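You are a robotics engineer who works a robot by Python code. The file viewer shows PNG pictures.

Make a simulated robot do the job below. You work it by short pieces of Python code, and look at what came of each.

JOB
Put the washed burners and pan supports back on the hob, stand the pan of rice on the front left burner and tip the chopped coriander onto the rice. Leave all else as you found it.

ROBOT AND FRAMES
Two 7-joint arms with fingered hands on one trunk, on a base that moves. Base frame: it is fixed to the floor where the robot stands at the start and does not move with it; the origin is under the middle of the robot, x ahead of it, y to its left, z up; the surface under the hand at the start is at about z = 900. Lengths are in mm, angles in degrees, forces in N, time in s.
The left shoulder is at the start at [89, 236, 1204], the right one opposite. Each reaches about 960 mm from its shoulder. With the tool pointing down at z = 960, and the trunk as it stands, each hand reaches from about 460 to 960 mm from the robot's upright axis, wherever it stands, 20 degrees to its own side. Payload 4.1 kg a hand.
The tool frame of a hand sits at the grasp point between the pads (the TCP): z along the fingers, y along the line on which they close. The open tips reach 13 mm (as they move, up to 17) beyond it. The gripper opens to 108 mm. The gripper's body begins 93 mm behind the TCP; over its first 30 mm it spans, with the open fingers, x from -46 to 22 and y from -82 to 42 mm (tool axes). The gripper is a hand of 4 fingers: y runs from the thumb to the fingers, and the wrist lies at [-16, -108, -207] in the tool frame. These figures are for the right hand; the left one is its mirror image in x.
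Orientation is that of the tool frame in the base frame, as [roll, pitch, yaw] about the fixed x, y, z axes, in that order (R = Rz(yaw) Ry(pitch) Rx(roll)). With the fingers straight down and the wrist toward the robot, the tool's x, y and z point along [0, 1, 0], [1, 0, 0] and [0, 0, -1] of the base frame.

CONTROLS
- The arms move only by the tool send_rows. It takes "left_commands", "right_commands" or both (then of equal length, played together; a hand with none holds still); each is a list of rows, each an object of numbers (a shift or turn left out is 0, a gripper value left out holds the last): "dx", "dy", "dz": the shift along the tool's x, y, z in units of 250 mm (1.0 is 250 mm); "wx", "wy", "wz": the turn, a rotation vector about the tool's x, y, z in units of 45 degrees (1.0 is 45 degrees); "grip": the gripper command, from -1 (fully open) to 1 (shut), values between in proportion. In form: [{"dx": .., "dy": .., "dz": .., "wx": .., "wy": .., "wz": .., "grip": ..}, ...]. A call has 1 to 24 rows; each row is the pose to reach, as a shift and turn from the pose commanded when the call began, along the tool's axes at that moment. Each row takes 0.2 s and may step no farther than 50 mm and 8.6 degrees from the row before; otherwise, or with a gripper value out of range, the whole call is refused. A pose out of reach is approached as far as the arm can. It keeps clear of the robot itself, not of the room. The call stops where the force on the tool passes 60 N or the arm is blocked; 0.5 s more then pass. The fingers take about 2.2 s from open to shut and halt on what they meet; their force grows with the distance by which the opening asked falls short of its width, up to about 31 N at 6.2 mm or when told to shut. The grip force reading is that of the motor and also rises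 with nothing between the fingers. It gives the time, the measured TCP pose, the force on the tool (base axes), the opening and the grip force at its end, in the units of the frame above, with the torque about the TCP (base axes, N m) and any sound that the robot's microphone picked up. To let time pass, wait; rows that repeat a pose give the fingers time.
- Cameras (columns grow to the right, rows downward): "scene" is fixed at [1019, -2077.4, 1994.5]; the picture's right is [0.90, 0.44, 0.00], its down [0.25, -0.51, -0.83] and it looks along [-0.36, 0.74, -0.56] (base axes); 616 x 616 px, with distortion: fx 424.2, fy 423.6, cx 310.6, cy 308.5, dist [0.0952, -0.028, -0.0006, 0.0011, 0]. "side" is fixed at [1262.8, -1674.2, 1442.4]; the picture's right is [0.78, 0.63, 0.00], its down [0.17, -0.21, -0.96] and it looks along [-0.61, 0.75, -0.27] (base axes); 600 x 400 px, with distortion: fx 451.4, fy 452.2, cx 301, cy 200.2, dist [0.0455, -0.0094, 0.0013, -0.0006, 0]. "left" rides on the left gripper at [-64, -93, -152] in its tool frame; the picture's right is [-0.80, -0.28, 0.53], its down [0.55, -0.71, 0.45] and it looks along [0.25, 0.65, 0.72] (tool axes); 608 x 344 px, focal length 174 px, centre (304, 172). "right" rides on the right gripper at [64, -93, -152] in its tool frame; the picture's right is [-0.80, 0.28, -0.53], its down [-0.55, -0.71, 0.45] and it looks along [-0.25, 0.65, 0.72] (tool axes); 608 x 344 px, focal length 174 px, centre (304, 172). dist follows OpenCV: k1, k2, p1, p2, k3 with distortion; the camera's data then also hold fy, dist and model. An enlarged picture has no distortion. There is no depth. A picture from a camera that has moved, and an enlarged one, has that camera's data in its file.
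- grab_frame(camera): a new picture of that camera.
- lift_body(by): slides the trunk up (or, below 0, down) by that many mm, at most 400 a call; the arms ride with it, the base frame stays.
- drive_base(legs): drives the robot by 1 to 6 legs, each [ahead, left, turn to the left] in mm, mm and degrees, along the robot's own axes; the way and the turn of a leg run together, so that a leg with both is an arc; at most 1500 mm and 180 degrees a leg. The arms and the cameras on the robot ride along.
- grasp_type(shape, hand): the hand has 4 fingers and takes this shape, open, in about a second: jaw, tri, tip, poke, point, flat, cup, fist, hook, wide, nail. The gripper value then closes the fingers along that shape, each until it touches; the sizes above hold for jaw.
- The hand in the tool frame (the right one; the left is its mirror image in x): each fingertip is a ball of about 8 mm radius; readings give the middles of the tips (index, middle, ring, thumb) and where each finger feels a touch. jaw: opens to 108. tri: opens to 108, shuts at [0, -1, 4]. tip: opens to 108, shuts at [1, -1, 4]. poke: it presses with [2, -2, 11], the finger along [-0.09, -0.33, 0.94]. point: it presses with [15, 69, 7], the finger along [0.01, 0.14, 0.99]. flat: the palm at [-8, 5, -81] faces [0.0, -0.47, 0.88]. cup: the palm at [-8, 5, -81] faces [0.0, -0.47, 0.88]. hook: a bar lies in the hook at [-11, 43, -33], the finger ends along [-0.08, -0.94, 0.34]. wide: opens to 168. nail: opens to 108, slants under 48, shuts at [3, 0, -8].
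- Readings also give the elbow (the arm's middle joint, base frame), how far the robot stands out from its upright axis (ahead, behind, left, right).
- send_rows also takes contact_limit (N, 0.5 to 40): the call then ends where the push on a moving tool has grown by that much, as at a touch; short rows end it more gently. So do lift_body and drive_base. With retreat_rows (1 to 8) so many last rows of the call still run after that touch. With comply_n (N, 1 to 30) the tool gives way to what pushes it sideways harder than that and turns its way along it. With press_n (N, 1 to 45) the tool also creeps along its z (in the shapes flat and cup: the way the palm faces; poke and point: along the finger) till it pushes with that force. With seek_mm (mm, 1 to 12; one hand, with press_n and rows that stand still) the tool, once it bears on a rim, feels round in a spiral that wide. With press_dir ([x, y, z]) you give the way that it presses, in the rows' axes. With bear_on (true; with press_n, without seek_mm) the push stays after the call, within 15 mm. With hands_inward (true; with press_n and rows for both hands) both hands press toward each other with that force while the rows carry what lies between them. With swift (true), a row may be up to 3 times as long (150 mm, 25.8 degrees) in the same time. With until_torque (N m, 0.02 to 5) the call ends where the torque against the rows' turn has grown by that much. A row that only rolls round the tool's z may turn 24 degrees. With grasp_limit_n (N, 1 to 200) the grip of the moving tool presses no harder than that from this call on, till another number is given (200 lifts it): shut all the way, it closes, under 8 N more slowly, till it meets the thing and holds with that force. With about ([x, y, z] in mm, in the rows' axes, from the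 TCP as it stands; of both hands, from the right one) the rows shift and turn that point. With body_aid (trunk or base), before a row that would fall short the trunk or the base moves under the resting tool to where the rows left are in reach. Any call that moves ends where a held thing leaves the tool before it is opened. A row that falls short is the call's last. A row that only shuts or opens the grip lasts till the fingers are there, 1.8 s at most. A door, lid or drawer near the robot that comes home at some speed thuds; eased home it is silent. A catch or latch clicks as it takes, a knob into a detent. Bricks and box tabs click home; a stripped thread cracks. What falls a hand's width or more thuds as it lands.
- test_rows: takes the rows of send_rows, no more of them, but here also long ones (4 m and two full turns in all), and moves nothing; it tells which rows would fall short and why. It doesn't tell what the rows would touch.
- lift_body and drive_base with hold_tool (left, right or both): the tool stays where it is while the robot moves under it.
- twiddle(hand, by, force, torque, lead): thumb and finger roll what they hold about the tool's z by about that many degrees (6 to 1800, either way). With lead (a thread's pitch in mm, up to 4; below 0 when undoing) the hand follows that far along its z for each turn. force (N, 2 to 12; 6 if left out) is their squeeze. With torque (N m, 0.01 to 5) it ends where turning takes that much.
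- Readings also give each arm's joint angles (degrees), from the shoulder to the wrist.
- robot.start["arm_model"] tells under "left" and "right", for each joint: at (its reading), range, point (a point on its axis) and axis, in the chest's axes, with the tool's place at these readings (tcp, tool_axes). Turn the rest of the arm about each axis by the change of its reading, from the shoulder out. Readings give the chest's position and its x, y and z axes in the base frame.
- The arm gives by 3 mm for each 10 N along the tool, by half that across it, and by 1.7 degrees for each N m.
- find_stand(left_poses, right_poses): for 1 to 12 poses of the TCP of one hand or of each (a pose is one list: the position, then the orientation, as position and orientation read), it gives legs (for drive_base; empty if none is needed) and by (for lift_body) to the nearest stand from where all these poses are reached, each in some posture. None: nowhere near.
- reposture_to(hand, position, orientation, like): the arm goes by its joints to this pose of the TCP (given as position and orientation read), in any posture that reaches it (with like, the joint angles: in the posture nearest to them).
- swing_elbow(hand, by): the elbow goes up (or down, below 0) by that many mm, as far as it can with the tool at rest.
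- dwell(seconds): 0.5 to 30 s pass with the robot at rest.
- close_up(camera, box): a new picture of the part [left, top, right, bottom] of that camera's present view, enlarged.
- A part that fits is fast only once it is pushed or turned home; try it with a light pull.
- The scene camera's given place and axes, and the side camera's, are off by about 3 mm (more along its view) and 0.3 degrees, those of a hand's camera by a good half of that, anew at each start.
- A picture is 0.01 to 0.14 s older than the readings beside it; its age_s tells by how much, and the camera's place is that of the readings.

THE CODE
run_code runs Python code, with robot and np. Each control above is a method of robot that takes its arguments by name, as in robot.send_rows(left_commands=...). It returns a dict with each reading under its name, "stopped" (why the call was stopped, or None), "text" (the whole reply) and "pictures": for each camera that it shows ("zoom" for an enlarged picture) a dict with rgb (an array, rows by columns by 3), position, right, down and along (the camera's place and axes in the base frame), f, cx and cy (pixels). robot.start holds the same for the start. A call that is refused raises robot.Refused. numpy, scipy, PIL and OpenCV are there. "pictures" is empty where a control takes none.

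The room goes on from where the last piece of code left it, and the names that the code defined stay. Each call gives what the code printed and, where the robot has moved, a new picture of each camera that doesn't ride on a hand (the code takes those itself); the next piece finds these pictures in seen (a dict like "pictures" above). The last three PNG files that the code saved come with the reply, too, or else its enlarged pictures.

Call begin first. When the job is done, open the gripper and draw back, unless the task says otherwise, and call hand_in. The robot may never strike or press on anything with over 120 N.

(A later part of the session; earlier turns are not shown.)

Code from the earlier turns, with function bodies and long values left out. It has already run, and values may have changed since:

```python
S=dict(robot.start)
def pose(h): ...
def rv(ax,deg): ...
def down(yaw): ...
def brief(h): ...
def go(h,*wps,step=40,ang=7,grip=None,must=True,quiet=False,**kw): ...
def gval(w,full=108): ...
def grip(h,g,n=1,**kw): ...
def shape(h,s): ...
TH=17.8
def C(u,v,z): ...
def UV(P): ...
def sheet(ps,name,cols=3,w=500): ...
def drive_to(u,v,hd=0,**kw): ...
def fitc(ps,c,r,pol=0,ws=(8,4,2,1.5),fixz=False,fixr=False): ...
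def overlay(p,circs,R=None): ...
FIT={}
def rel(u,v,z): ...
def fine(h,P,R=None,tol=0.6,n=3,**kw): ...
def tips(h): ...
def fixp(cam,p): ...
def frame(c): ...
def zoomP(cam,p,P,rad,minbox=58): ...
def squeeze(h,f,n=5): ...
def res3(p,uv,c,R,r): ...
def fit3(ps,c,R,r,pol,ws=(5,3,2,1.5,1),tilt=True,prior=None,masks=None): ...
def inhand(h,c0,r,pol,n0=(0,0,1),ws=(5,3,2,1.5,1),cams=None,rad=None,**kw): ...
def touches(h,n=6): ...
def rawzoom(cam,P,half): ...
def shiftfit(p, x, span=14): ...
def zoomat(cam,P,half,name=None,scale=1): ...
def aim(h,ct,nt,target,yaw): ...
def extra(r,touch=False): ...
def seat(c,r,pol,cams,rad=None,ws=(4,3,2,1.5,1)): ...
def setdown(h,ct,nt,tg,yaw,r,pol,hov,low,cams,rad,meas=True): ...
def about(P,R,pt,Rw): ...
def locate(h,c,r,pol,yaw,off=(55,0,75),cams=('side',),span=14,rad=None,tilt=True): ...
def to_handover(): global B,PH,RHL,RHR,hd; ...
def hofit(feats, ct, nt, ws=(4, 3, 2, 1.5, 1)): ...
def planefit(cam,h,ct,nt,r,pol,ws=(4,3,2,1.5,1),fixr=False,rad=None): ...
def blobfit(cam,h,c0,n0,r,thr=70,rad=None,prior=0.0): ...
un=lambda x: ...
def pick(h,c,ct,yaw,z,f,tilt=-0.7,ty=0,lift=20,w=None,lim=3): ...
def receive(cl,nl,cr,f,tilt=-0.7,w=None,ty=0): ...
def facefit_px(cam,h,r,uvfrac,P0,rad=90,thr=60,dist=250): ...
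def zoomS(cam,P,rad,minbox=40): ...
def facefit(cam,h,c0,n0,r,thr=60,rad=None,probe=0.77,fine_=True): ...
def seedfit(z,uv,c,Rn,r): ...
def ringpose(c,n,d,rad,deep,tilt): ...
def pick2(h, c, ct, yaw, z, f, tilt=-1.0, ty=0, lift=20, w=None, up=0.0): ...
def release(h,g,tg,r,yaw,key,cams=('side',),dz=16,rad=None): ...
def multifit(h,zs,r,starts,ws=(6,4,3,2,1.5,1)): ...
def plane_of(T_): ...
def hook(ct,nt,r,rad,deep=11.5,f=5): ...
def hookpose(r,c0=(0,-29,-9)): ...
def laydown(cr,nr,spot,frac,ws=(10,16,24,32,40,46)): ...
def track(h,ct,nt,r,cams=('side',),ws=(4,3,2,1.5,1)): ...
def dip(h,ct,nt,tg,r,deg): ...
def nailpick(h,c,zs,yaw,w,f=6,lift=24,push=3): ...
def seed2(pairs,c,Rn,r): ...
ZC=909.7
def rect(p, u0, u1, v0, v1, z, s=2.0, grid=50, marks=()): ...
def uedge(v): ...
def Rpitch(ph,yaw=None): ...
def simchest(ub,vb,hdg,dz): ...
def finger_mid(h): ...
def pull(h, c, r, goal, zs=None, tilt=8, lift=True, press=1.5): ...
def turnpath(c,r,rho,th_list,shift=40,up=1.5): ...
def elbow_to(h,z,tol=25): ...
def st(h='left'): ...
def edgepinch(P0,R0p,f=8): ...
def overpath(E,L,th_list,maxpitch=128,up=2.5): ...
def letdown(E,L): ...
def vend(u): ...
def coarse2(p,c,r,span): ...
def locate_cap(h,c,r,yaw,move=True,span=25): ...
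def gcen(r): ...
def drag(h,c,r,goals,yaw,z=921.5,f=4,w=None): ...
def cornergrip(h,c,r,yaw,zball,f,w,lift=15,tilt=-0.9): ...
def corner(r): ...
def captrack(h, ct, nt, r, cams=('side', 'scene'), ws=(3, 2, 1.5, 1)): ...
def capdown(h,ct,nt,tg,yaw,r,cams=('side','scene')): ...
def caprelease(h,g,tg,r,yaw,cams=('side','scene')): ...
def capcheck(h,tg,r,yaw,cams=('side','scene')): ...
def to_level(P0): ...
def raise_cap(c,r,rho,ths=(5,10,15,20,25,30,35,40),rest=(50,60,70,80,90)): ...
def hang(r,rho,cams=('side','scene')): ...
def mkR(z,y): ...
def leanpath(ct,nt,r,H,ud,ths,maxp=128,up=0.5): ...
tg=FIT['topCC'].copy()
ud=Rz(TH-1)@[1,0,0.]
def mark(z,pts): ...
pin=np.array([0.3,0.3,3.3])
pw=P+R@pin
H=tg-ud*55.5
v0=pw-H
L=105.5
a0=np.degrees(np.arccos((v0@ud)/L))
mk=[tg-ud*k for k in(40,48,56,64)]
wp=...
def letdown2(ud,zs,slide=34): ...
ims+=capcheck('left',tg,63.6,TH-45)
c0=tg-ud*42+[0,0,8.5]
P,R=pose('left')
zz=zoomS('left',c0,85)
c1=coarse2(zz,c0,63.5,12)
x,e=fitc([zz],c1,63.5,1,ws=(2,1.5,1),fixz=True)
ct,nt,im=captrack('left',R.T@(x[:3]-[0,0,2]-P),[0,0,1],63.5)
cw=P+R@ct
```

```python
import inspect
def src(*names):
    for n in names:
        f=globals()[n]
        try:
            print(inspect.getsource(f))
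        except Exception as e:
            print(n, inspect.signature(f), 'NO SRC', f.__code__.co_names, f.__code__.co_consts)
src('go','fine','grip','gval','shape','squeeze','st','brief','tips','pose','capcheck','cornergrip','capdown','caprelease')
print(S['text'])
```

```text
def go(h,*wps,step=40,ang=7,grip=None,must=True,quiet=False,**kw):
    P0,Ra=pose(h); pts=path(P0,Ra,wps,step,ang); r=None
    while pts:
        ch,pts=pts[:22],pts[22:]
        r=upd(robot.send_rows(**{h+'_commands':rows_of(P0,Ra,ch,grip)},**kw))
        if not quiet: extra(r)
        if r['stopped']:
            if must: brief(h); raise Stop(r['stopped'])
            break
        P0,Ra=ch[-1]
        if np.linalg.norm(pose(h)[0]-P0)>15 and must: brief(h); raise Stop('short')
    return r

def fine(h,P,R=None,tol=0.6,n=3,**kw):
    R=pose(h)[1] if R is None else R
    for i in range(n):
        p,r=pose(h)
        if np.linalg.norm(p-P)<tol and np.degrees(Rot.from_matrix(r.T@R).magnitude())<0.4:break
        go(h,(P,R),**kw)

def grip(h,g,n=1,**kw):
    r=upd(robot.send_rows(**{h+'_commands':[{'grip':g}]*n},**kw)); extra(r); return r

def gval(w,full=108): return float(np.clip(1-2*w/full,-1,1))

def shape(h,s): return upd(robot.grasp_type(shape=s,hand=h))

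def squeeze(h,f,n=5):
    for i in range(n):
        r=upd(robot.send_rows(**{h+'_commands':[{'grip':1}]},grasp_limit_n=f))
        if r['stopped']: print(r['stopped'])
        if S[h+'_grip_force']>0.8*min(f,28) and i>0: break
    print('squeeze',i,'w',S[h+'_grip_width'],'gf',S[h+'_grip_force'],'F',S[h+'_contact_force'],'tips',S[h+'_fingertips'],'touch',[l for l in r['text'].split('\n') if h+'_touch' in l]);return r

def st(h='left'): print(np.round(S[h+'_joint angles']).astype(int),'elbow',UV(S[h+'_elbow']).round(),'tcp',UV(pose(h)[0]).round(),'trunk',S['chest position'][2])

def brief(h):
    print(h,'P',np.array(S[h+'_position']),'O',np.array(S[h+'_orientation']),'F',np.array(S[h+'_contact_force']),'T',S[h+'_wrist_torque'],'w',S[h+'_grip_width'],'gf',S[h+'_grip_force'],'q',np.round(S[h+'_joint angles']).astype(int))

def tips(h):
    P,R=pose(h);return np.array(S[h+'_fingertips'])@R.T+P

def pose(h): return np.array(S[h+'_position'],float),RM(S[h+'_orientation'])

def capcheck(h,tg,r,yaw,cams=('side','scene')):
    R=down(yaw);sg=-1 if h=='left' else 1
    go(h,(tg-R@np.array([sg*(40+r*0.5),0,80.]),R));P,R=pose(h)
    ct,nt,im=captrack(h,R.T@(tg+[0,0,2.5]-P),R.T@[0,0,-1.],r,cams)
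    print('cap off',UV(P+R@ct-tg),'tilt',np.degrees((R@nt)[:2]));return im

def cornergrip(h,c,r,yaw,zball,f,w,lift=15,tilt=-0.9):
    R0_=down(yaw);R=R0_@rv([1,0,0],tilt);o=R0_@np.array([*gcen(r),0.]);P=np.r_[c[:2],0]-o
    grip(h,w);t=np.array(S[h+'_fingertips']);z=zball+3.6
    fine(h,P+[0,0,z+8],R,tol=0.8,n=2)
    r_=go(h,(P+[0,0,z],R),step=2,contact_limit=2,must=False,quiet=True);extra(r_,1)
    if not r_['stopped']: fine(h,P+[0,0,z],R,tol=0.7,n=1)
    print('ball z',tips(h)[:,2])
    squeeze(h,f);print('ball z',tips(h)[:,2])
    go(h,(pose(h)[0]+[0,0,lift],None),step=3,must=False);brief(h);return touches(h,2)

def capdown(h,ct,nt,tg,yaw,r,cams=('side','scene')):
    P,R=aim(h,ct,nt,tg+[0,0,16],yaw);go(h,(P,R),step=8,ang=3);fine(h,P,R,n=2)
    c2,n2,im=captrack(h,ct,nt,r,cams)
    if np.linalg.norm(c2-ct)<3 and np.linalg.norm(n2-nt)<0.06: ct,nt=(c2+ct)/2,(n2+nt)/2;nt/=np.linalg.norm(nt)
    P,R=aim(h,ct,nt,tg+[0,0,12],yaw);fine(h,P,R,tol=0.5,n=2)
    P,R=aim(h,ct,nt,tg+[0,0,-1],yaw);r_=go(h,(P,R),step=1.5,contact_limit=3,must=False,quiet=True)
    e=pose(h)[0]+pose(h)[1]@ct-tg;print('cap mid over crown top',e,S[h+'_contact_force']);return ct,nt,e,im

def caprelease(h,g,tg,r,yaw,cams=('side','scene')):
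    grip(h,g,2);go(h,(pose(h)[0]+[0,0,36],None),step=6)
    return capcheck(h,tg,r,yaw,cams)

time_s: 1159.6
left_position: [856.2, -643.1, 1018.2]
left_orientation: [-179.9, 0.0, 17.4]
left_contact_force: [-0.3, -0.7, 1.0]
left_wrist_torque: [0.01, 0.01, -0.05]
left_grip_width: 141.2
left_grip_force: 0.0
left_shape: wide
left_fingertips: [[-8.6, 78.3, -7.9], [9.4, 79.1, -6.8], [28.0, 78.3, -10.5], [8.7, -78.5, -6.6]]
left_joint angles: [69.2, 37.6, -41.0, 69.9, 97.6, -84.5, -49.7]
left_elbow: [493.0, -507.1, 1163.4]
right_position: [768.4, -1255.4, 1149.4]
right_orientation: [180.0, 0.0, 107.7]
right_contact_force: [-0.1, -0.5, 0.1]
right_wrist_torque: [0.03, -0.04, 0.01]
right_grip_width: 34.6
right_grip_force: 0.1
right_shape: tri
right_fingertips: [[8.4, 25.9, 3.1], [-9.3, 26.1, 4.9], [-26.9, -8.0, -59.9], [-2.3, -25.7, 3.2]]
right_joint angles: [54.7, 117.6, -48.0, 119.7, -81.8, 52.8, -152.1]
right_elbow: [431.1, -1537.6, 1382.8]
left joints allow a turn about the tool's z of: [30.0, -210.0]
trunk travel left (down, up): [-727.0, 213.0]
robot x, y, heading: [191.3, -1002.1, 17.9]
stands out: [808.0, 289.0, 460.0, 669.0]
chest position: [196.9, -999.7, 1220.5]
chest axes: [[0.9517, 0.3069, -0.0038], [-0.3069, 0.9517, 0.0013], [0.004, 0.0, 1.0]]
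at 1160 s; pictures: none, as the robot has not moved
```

```python
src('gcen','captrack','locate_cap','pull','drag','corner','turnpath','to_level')
print(cw,UV(cw),tg,UV(tg))
```

```text
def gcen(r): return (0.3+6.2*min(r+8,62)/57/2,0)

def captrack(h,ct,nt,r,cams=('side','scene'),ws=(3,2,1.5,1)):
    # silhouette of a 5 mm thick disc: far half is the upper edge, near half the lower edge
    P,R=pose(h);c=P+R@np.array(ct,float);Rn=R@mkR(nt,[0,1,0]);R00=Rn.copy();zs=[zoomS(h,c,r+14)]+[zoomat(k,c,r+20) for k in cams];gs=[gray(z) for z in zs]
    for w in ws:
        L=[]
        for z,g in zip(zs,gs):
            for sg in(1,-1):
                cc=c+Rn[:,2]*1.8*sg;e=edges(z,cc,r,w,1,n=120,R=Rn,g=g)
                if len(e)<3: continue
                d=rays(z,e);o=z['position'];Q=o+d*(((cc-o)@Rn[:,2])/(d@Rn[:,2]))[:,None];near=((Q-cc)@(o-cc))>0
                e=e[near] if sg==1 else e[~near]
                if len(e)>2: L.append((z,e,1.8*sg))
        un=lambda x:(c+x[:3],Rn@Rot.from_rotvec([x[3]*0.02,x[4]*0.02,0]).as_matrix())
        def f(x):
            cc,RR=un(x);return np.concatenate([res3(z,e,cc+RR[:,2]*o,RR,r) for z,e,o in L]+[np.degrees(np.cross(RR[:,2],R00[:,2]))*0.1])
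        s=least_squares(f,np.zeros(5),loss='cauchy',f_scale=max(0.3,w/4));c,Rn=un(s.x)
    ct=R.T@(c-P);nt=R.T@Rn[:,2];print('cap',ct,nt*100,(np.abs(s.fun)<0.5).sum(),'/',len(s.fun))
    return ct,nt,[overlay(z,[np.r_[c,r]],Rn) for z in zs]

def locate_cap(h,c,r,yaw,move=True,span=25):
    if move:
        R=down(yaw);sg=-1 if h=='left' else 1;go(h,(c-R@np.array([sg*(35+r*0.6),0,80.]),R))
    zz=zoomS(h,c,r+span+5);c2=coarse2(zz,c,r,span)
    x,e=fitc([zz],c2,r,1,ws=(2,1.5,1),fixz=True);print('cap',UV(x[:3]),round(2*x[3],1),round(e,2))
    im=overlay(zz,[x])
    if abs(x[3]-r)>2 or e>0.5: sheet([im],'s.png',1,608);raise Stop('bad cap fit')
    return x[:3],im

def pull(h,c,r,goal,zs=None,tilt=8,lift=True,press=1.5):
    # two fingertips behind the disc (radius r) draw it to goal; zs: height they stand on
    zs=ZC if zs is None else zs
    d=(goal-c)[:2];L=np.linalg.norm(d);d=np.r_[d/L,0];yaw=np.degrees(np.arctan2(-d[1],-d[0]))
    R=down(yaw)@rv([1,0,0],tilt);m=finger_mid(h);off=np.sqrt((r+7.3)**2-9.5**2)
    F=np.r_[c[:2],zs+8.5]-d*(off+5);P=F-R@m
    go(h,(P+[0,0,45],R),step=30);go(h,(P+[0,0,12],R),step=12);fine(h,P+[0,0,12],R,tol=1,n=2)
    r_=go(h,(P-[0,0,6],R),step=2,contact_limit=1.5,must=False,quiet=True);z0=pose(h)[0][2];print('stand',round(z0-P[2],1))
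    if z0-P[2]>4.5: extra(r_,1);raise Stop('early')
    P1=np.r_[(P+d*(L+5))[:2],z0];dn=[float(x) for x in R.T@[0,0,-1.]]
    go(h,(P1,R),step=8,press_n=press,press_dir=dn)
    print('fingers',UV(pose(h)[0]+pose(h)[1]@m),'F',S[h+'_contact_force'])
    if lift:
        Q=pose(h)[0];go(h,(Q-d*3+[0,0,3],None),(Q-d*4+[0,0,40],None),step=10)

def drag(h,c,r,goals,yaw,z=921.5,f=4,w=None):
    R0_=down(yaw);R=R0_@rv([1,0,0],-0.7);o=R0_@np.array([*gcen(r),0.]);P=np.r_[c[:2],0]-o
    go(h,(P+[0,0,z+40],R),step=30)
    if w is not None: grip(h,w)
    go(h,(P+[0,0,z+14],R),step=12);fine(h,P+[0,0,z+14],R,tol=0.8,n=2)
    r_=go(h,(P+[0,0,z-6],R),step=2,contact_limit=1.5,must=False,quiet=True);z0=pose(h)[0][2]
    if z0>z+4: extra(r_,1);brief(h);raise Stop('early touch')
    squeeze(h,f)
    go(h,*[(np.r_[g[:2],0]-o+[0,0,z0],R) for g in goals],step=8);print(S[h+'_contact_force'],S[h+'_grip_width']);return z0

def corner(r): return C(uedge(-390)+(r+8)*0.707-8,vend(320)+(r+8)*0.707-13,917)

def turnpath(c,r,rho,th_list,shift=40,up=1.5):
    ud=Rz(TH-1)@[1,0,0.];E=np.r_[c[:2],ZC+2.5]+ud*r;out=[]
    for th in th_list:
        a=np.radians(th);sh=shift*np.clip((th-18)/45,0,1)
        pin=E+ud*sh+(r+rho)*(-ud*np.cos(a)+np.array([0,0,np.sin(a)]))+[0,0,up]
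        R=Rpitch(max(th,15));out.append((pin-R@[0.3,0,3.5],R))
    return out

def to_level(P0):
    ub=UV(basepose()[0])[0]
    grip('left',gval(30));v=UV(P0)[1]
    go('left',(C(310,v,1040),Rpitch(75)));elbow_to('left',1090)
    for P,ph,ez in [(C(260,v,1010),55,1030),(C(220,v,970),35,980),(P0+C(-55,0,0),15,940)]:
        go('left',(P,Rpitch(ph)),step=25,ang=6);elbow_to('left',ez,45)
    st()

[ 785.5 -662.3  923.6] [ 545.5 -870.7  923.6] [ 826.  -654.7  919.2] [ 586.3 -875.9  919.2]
at 1160 s; pictures: none, as the robot has not moved
```

```python
h='left'
for w in (128,134,146):
    grip(h,gval(w,168),2);print(S['left_grip_width'],S['left_fingertips'])
P,R=pose(h)
ct,nt,im=captrack(h,R.T@(cw+[0,0,1.5]-P),R.T@[0,0,-1.],63.7)
cw2=P+R@ct;print(UV(cw2),np.degrees((R@nt)[:2]))
sheet(im,'s.png',3,520)
```

```text
130.2 [[-8.6, 72.2, -2.1], [10.1, 71.6, -0.9], [27.2, 72.4, -6.4], [9.6, -70.9, -3.0]]
134.5 [[-9.2, 74.0, -3.8], [10.0, 73.6, -3.1], [27.7, 74.6, -7.6], [9.5, -73.7, -3.8]]
145.8 [[-9.0, 80.3, -9.6], [10.7, 79.7, -7.9], [28.5, 80.8, -11.9], [9.2, -81.8, -7.0]]
cap [-73.2  -4.2  95.4] [  0.2   1.  100. ] 223 / 261
[ 545.5 -870.2  923. ] [ 0.2 -0.5]
at 1163 s; pictures: scene, side, s.png
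```

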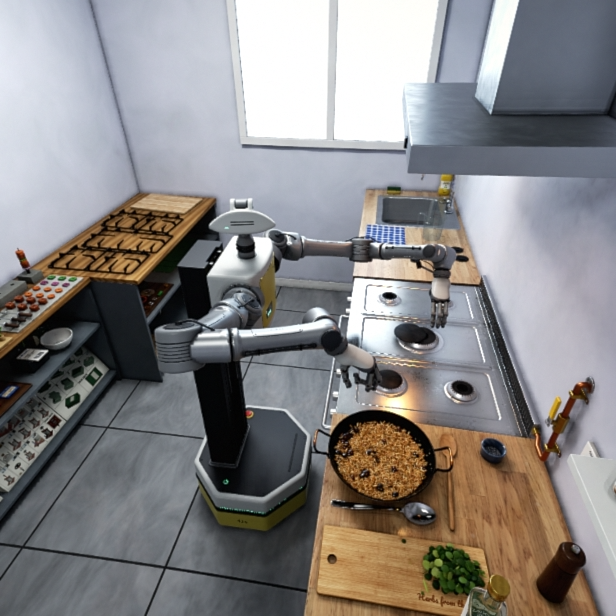

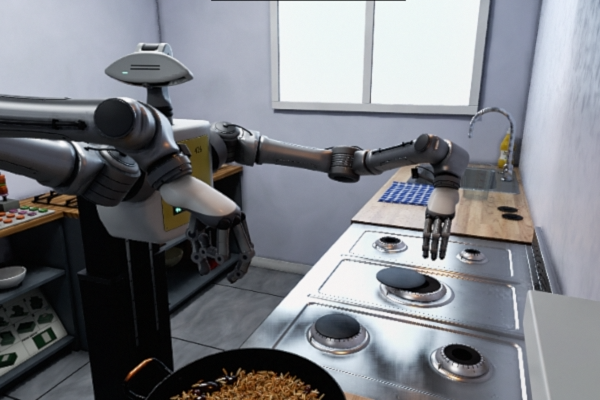

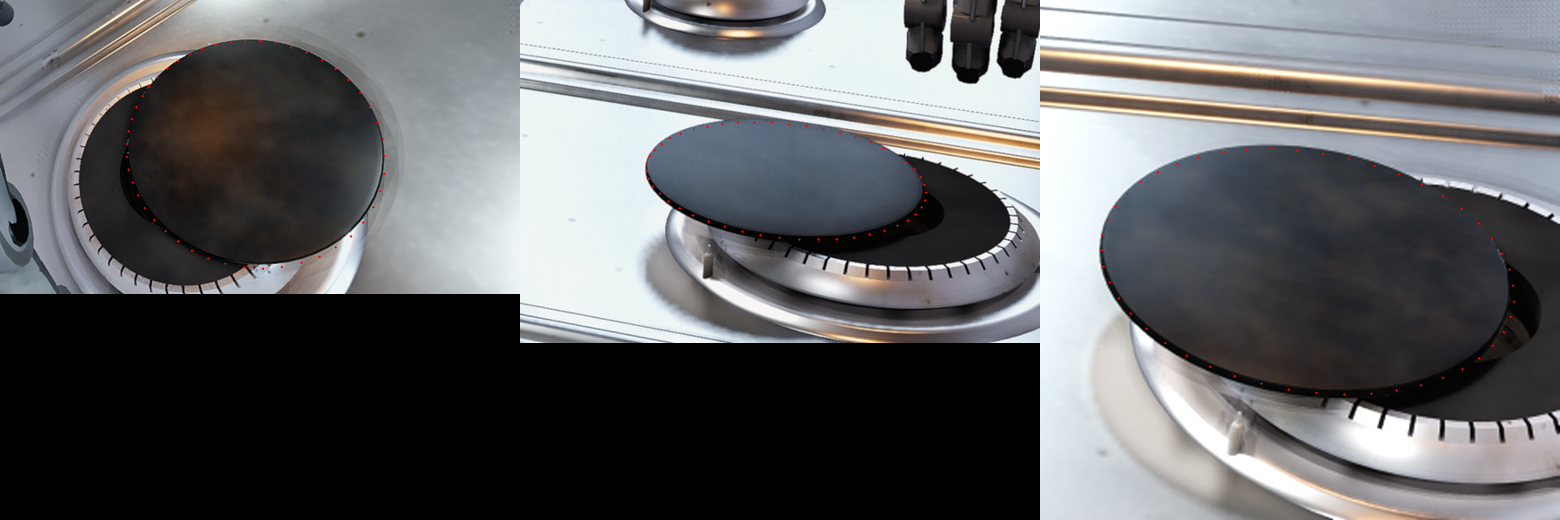

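```python
h='left';Rw=down(TH-90)@rv([1,0,0],-0.6);ow=down(TH-90)@np.array([7.5,0.3,0])
Pw=np.r_[cw2[:2],922.8]-ow
go(h,(Pw+[0,0,35],Rw),step=25);fine(h,Pw+[0,0,14],Rw,tol=0.8,n=2)
r_=go(h,(Pw,Rw),step=2,contact_limit=1.5,must=False);extra(r_,1)
fine(h,Pw,Rw,tol=0.7,n=1)
print([UV(t) for t in tips(h)])
a=[zoomat('side',cw2,90),zoomS(h,cw2,85)]
grip(h,gval(132,168),2,grasp_limit_n=5);print([UV(t) for t in tips(h)])
a+=[zoomat('side',cw2,90),zoomS(h,cw2,85)]
sheet(a,'s.png',2,700)
```

```text
[array([ 528.8, -950.3,  932.3]), array([ 548.5, -949.7,  930.6]), array([ 566.3, -950.8,  934.5]), array([ 547.2, -788.2,  928.3])]
[array([ 527.9, -944. ,  925.5]), array([ 548. , -944.5,  925.1]), array([ 564.1, -945.2,  929.7]), array([ 547. , -796.7,  925.9])]
at 1169 s; pictures: scene, side, s.png
```

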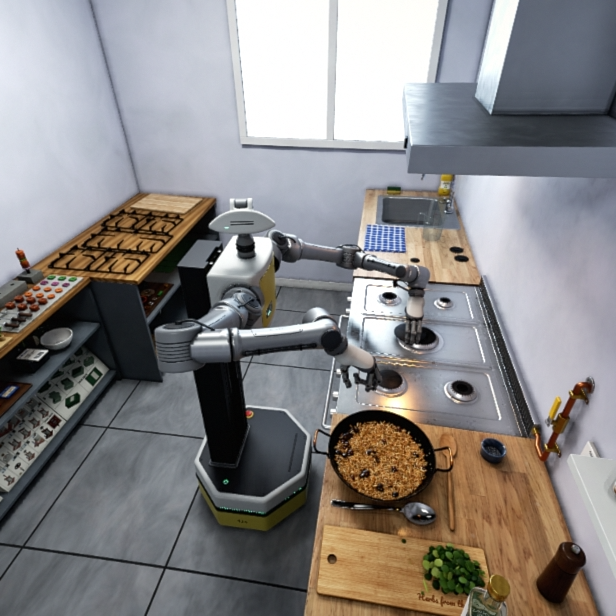

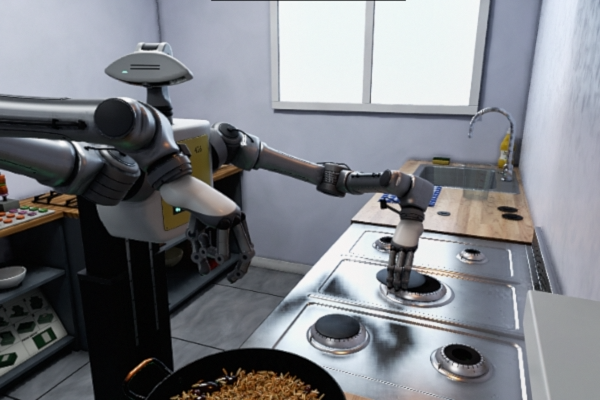

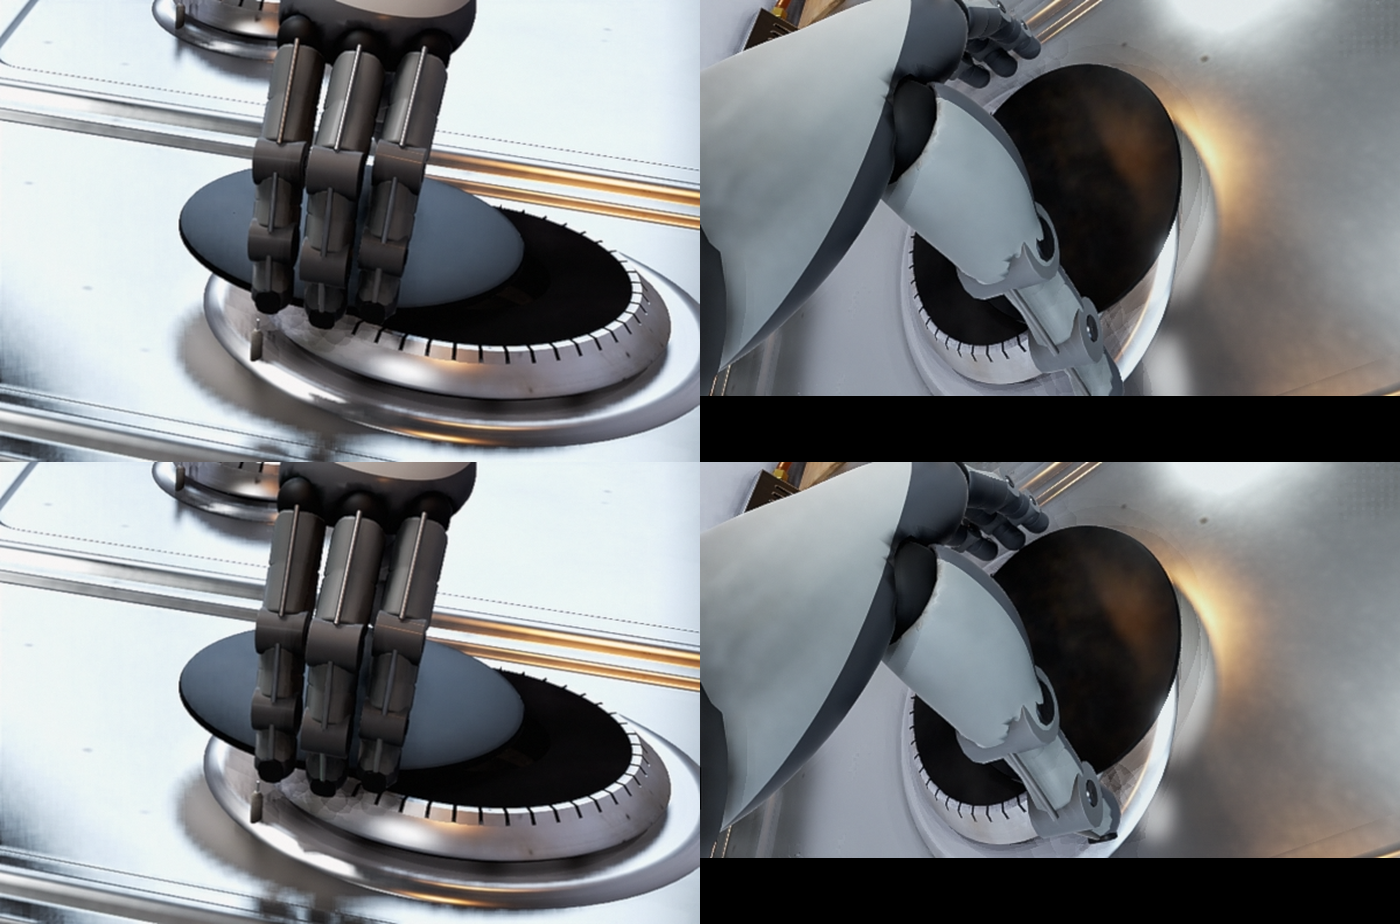

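```python
squeeze(h,4);print([UV(t) for t in tips(h)])
a=[zoomat('side',cw2,90)]
P,R=pose(h)
ct,nt,im=captrack(h,R.T@(cw2-P),R.T@[0,0,-1.],63.7)
print(UV(P+R@ct),np.degrees((R@nt)[:2]))
sheet(a+im,'s.png',2,700)
```

```text
squeeze 1 w 122.2 gf 3.6 F [-0.1, 0.1, 1.8] tips [[-8.4, 68.8, 0.8], [10.0, 70.0, -1.4], [27.6, 67.5, -3.7], [8.0, -68.0, -2.2]] touch ['left_touch: [[-6.7, 62.4, -2.0], [10.1, 64.3, -1.2], [24.8, 61.3, -2.1], [7.5, -61.7, -3.3]]']
[array([ 528.7, -938.8,  924. ]), array([ 547.2, -940. ,  926.1]), array([ 564.8, -937.5,  928.3]), array([ 545.4, -802. ,  925.4])]
cap [ 8.3 -1.1  0.8] [  1.2  -0.2 100. ] 143 / 191
[ 545.6 -868.9  923.1] [ 0.5 -0.4]
at 1171 s; pictures: scene, side, s.png
```

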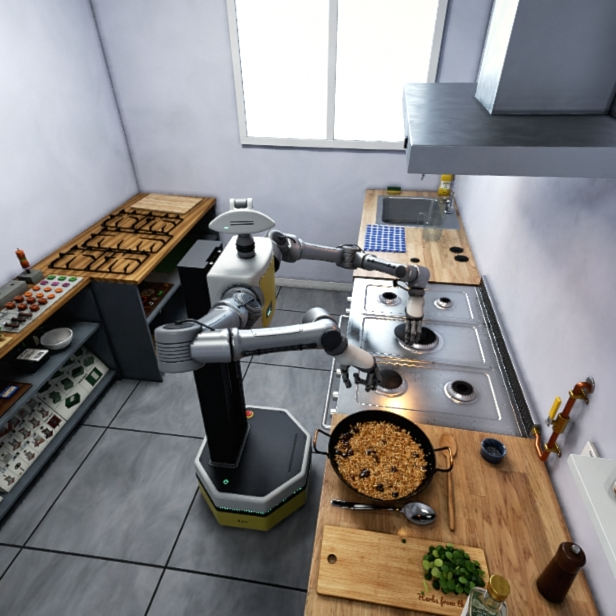

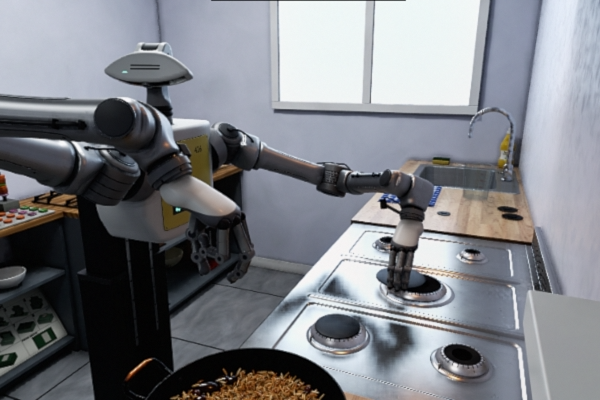

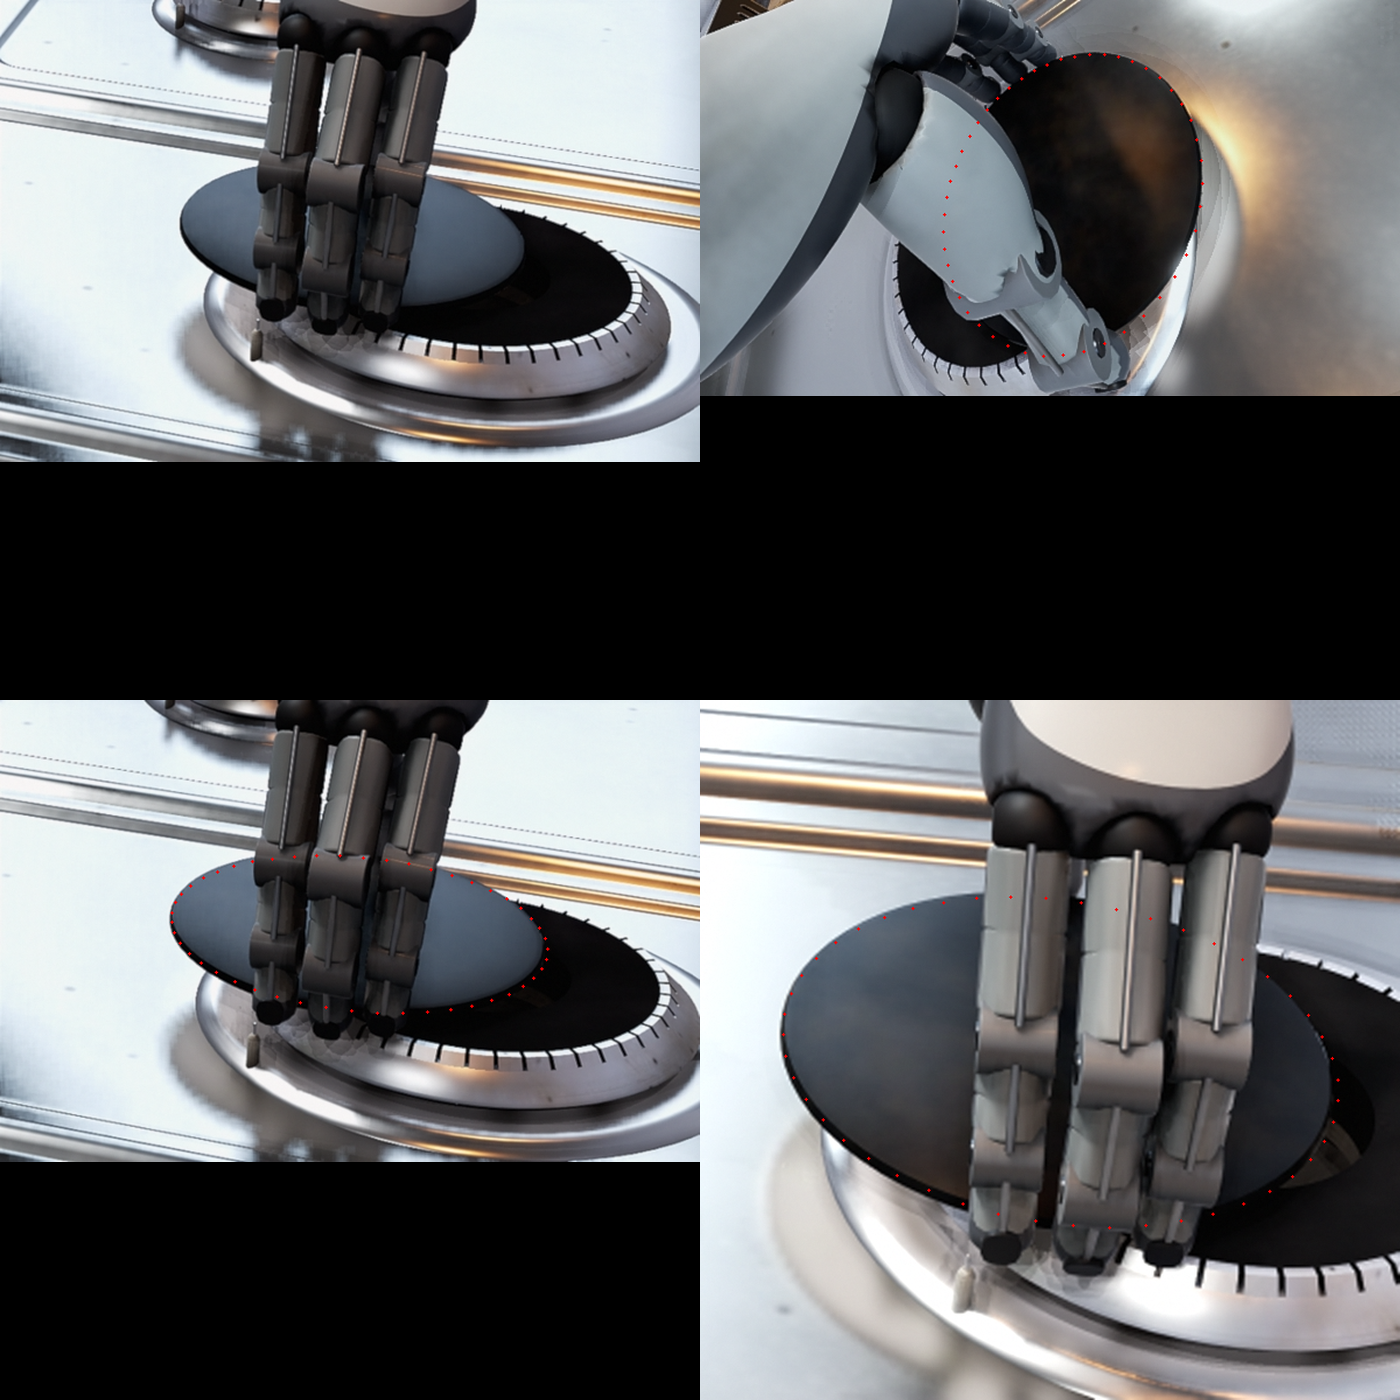

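```python
P,R=pose(h);cT=np.array([8.3,-0.2,0.8])
d=tg-(P+R@cT);d[2]=0;print(UV(d))
r_=go(h,(P+d,R),step=3,contact_limit=5,must=False);extra(r_,1);brief(h)
P,R=pose(h)
ct,nt,im=captrack(h,ct,nt,63.7)
print(UV(P+R@ct-tg),np.degrees((R@nt)[:2]))
sheet(im,'s.png',3,600)
```

```text
[40.7 -6.1  0. ]
  > left_touch: [[-7.5, 62.7, 0.8], [9.6, 62.9, 1.9], -, [7.9, -62.2, -1.2]]
left P [ 817.8 -657.8  922.9] O [179.4   0.4  17.6] F [-1.1  1.  -0.1] T [0.0, 0.01, 0.0] w 121.7 gf 3.6 q [ 58  39 -43  80  94 -77 -48]
cap [ 8.4 -1.1  2.8] [ -0.6  -0.1 100. ] 176 / 277
[-0.3  0.6  0.9] [-0.5 -0.8]
at 1174 s; pictures: scene, side, s.png
```

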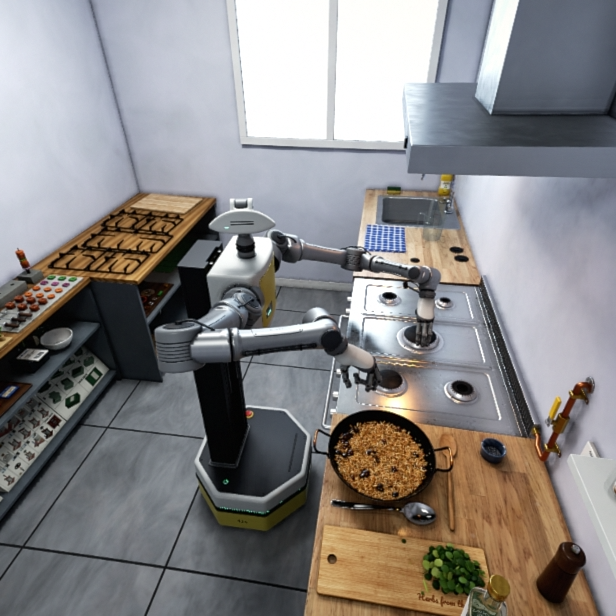

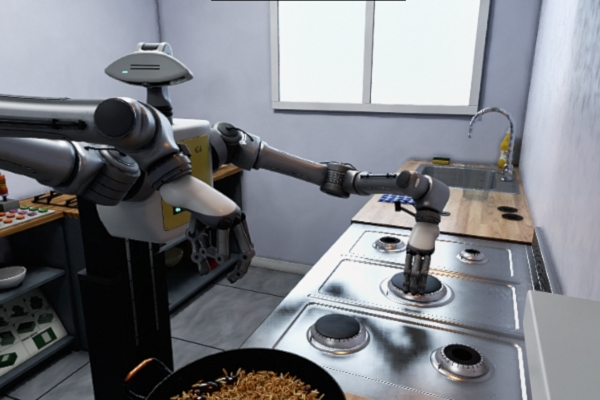

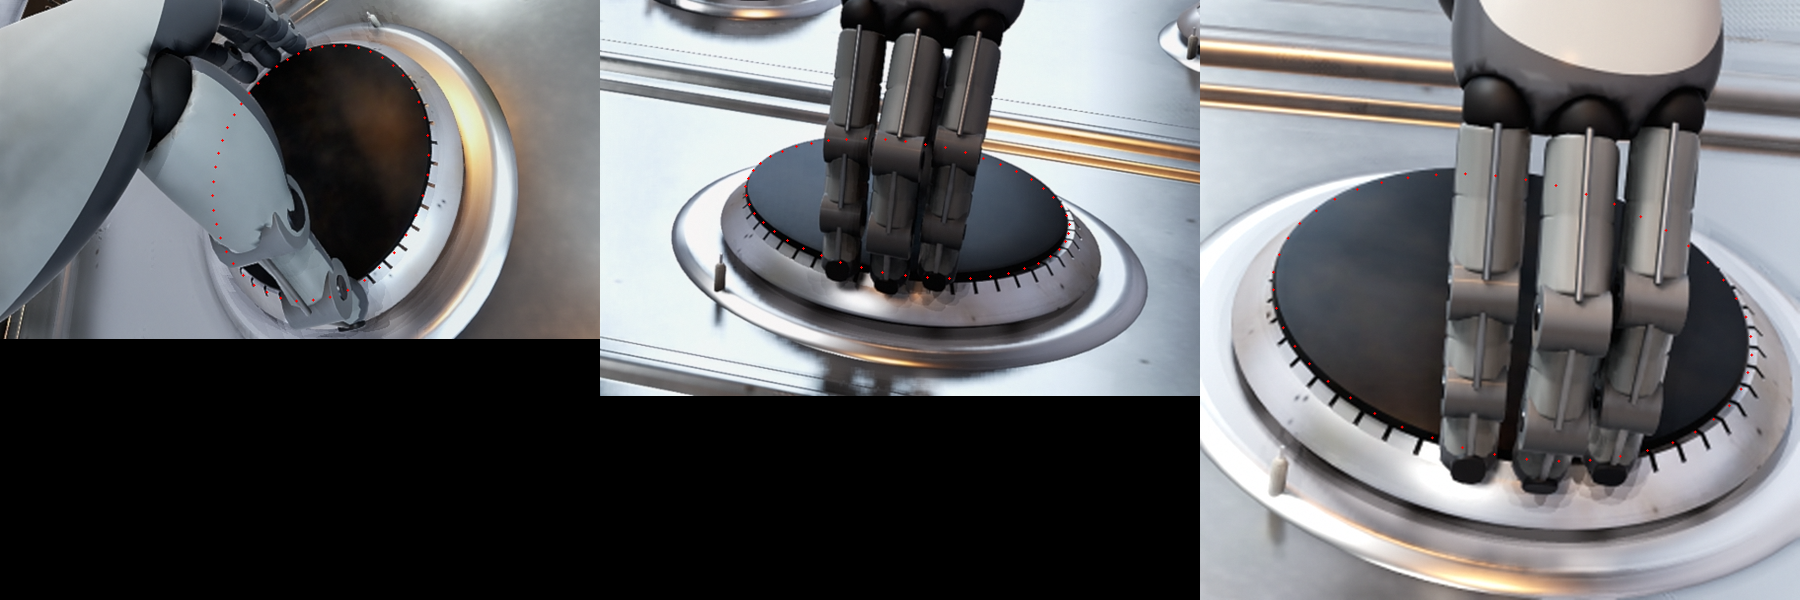

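```python
im=caprelease(h,gval(146,168),tg,63.7,TH-90)
sheet(im+[zoomat('side',tg,85),zoomat('side',np.r_[FIT['topFR'][:2],919],70),zoomat('scene',np.r_[FIT['topFR'][:2],919],70)],'s.png',3,600)
```

```text
cap [-73.6  -0.4  81.6] [ -1.2   0.5 100. ] 241 / 361
cap off [-0.3  0.7  1. ] tilt [-0.5 -0.7]
at 1178 s; pictures: scene, side, s.png
```

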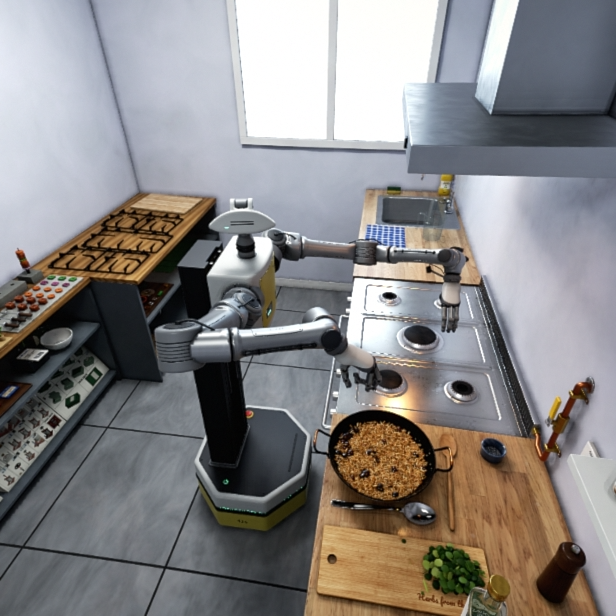

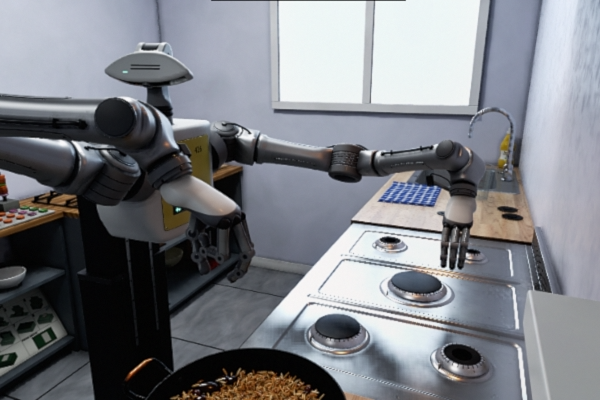

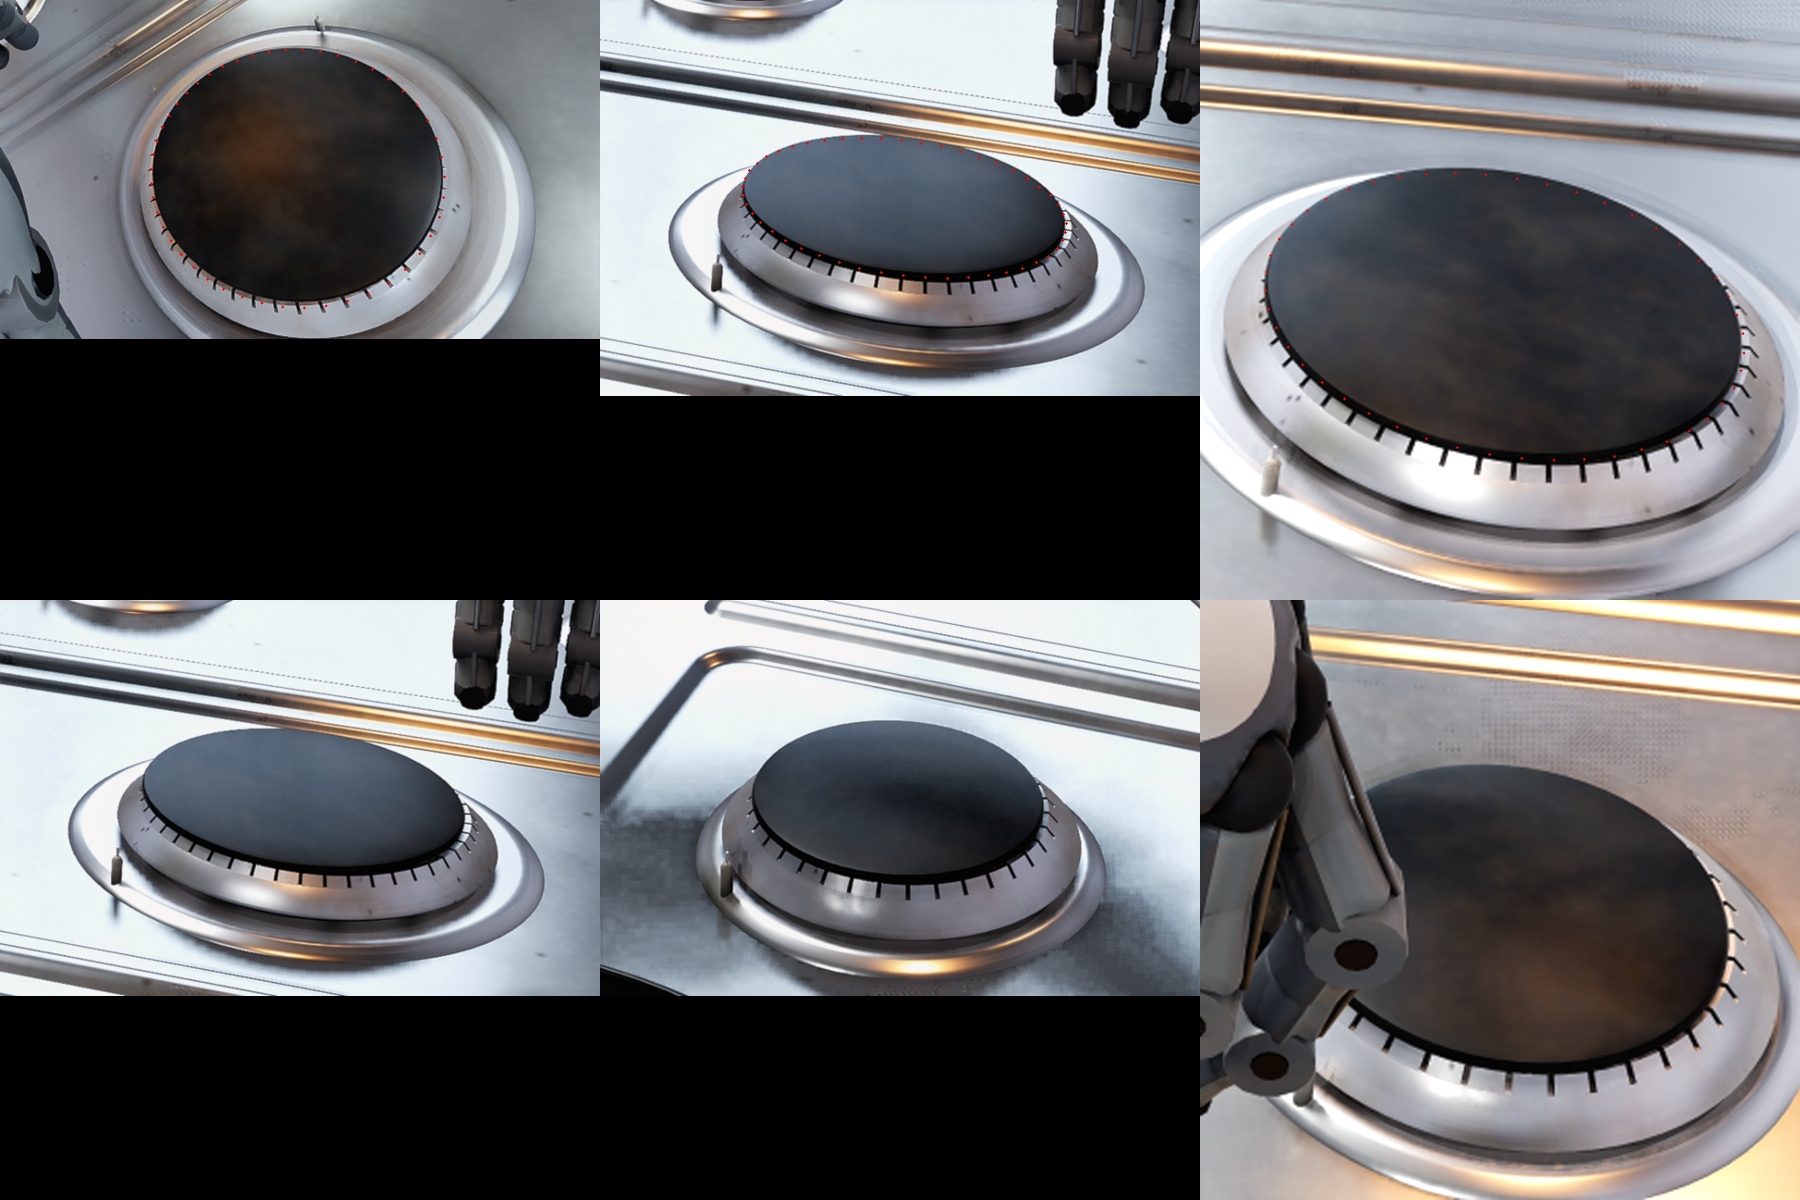

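```python
h='left'
go(h,(rel(620,200,1060),down(TH-20)));shape(h,'tri')
drive_to(-95,-400);st()
cM2,im1=locate_cap(h,C(848,-171,ZC+5),37.7,TH+10,move=False,span=12) if False else (None,None)
go(h,(C(760,-150,1010),down(TH+15)));st()
p=frame('left');sheet([rect(p,550,950,-400,0,ZC+5,s=2),p['rgb']],'s.png',2,800)
print(UV(pose(h)[0]),S['left joints allow a turn about the tool\'s z of'] if 'left joints allow a turn about the tool\'s z of' in S else '')
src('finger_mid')
```

```text
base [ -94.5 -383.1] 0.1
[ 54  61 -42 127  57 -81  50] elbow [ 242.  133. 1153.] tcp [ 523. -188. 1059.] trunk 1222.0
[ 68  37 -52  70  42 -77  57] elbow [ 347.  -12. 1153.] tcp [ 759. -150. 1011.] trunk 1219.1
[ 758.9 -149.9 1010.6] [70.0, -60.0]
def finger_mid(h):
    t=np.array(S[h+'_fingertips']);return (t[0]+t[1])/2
at 1188 s; pictures: scene, side, s.png
```

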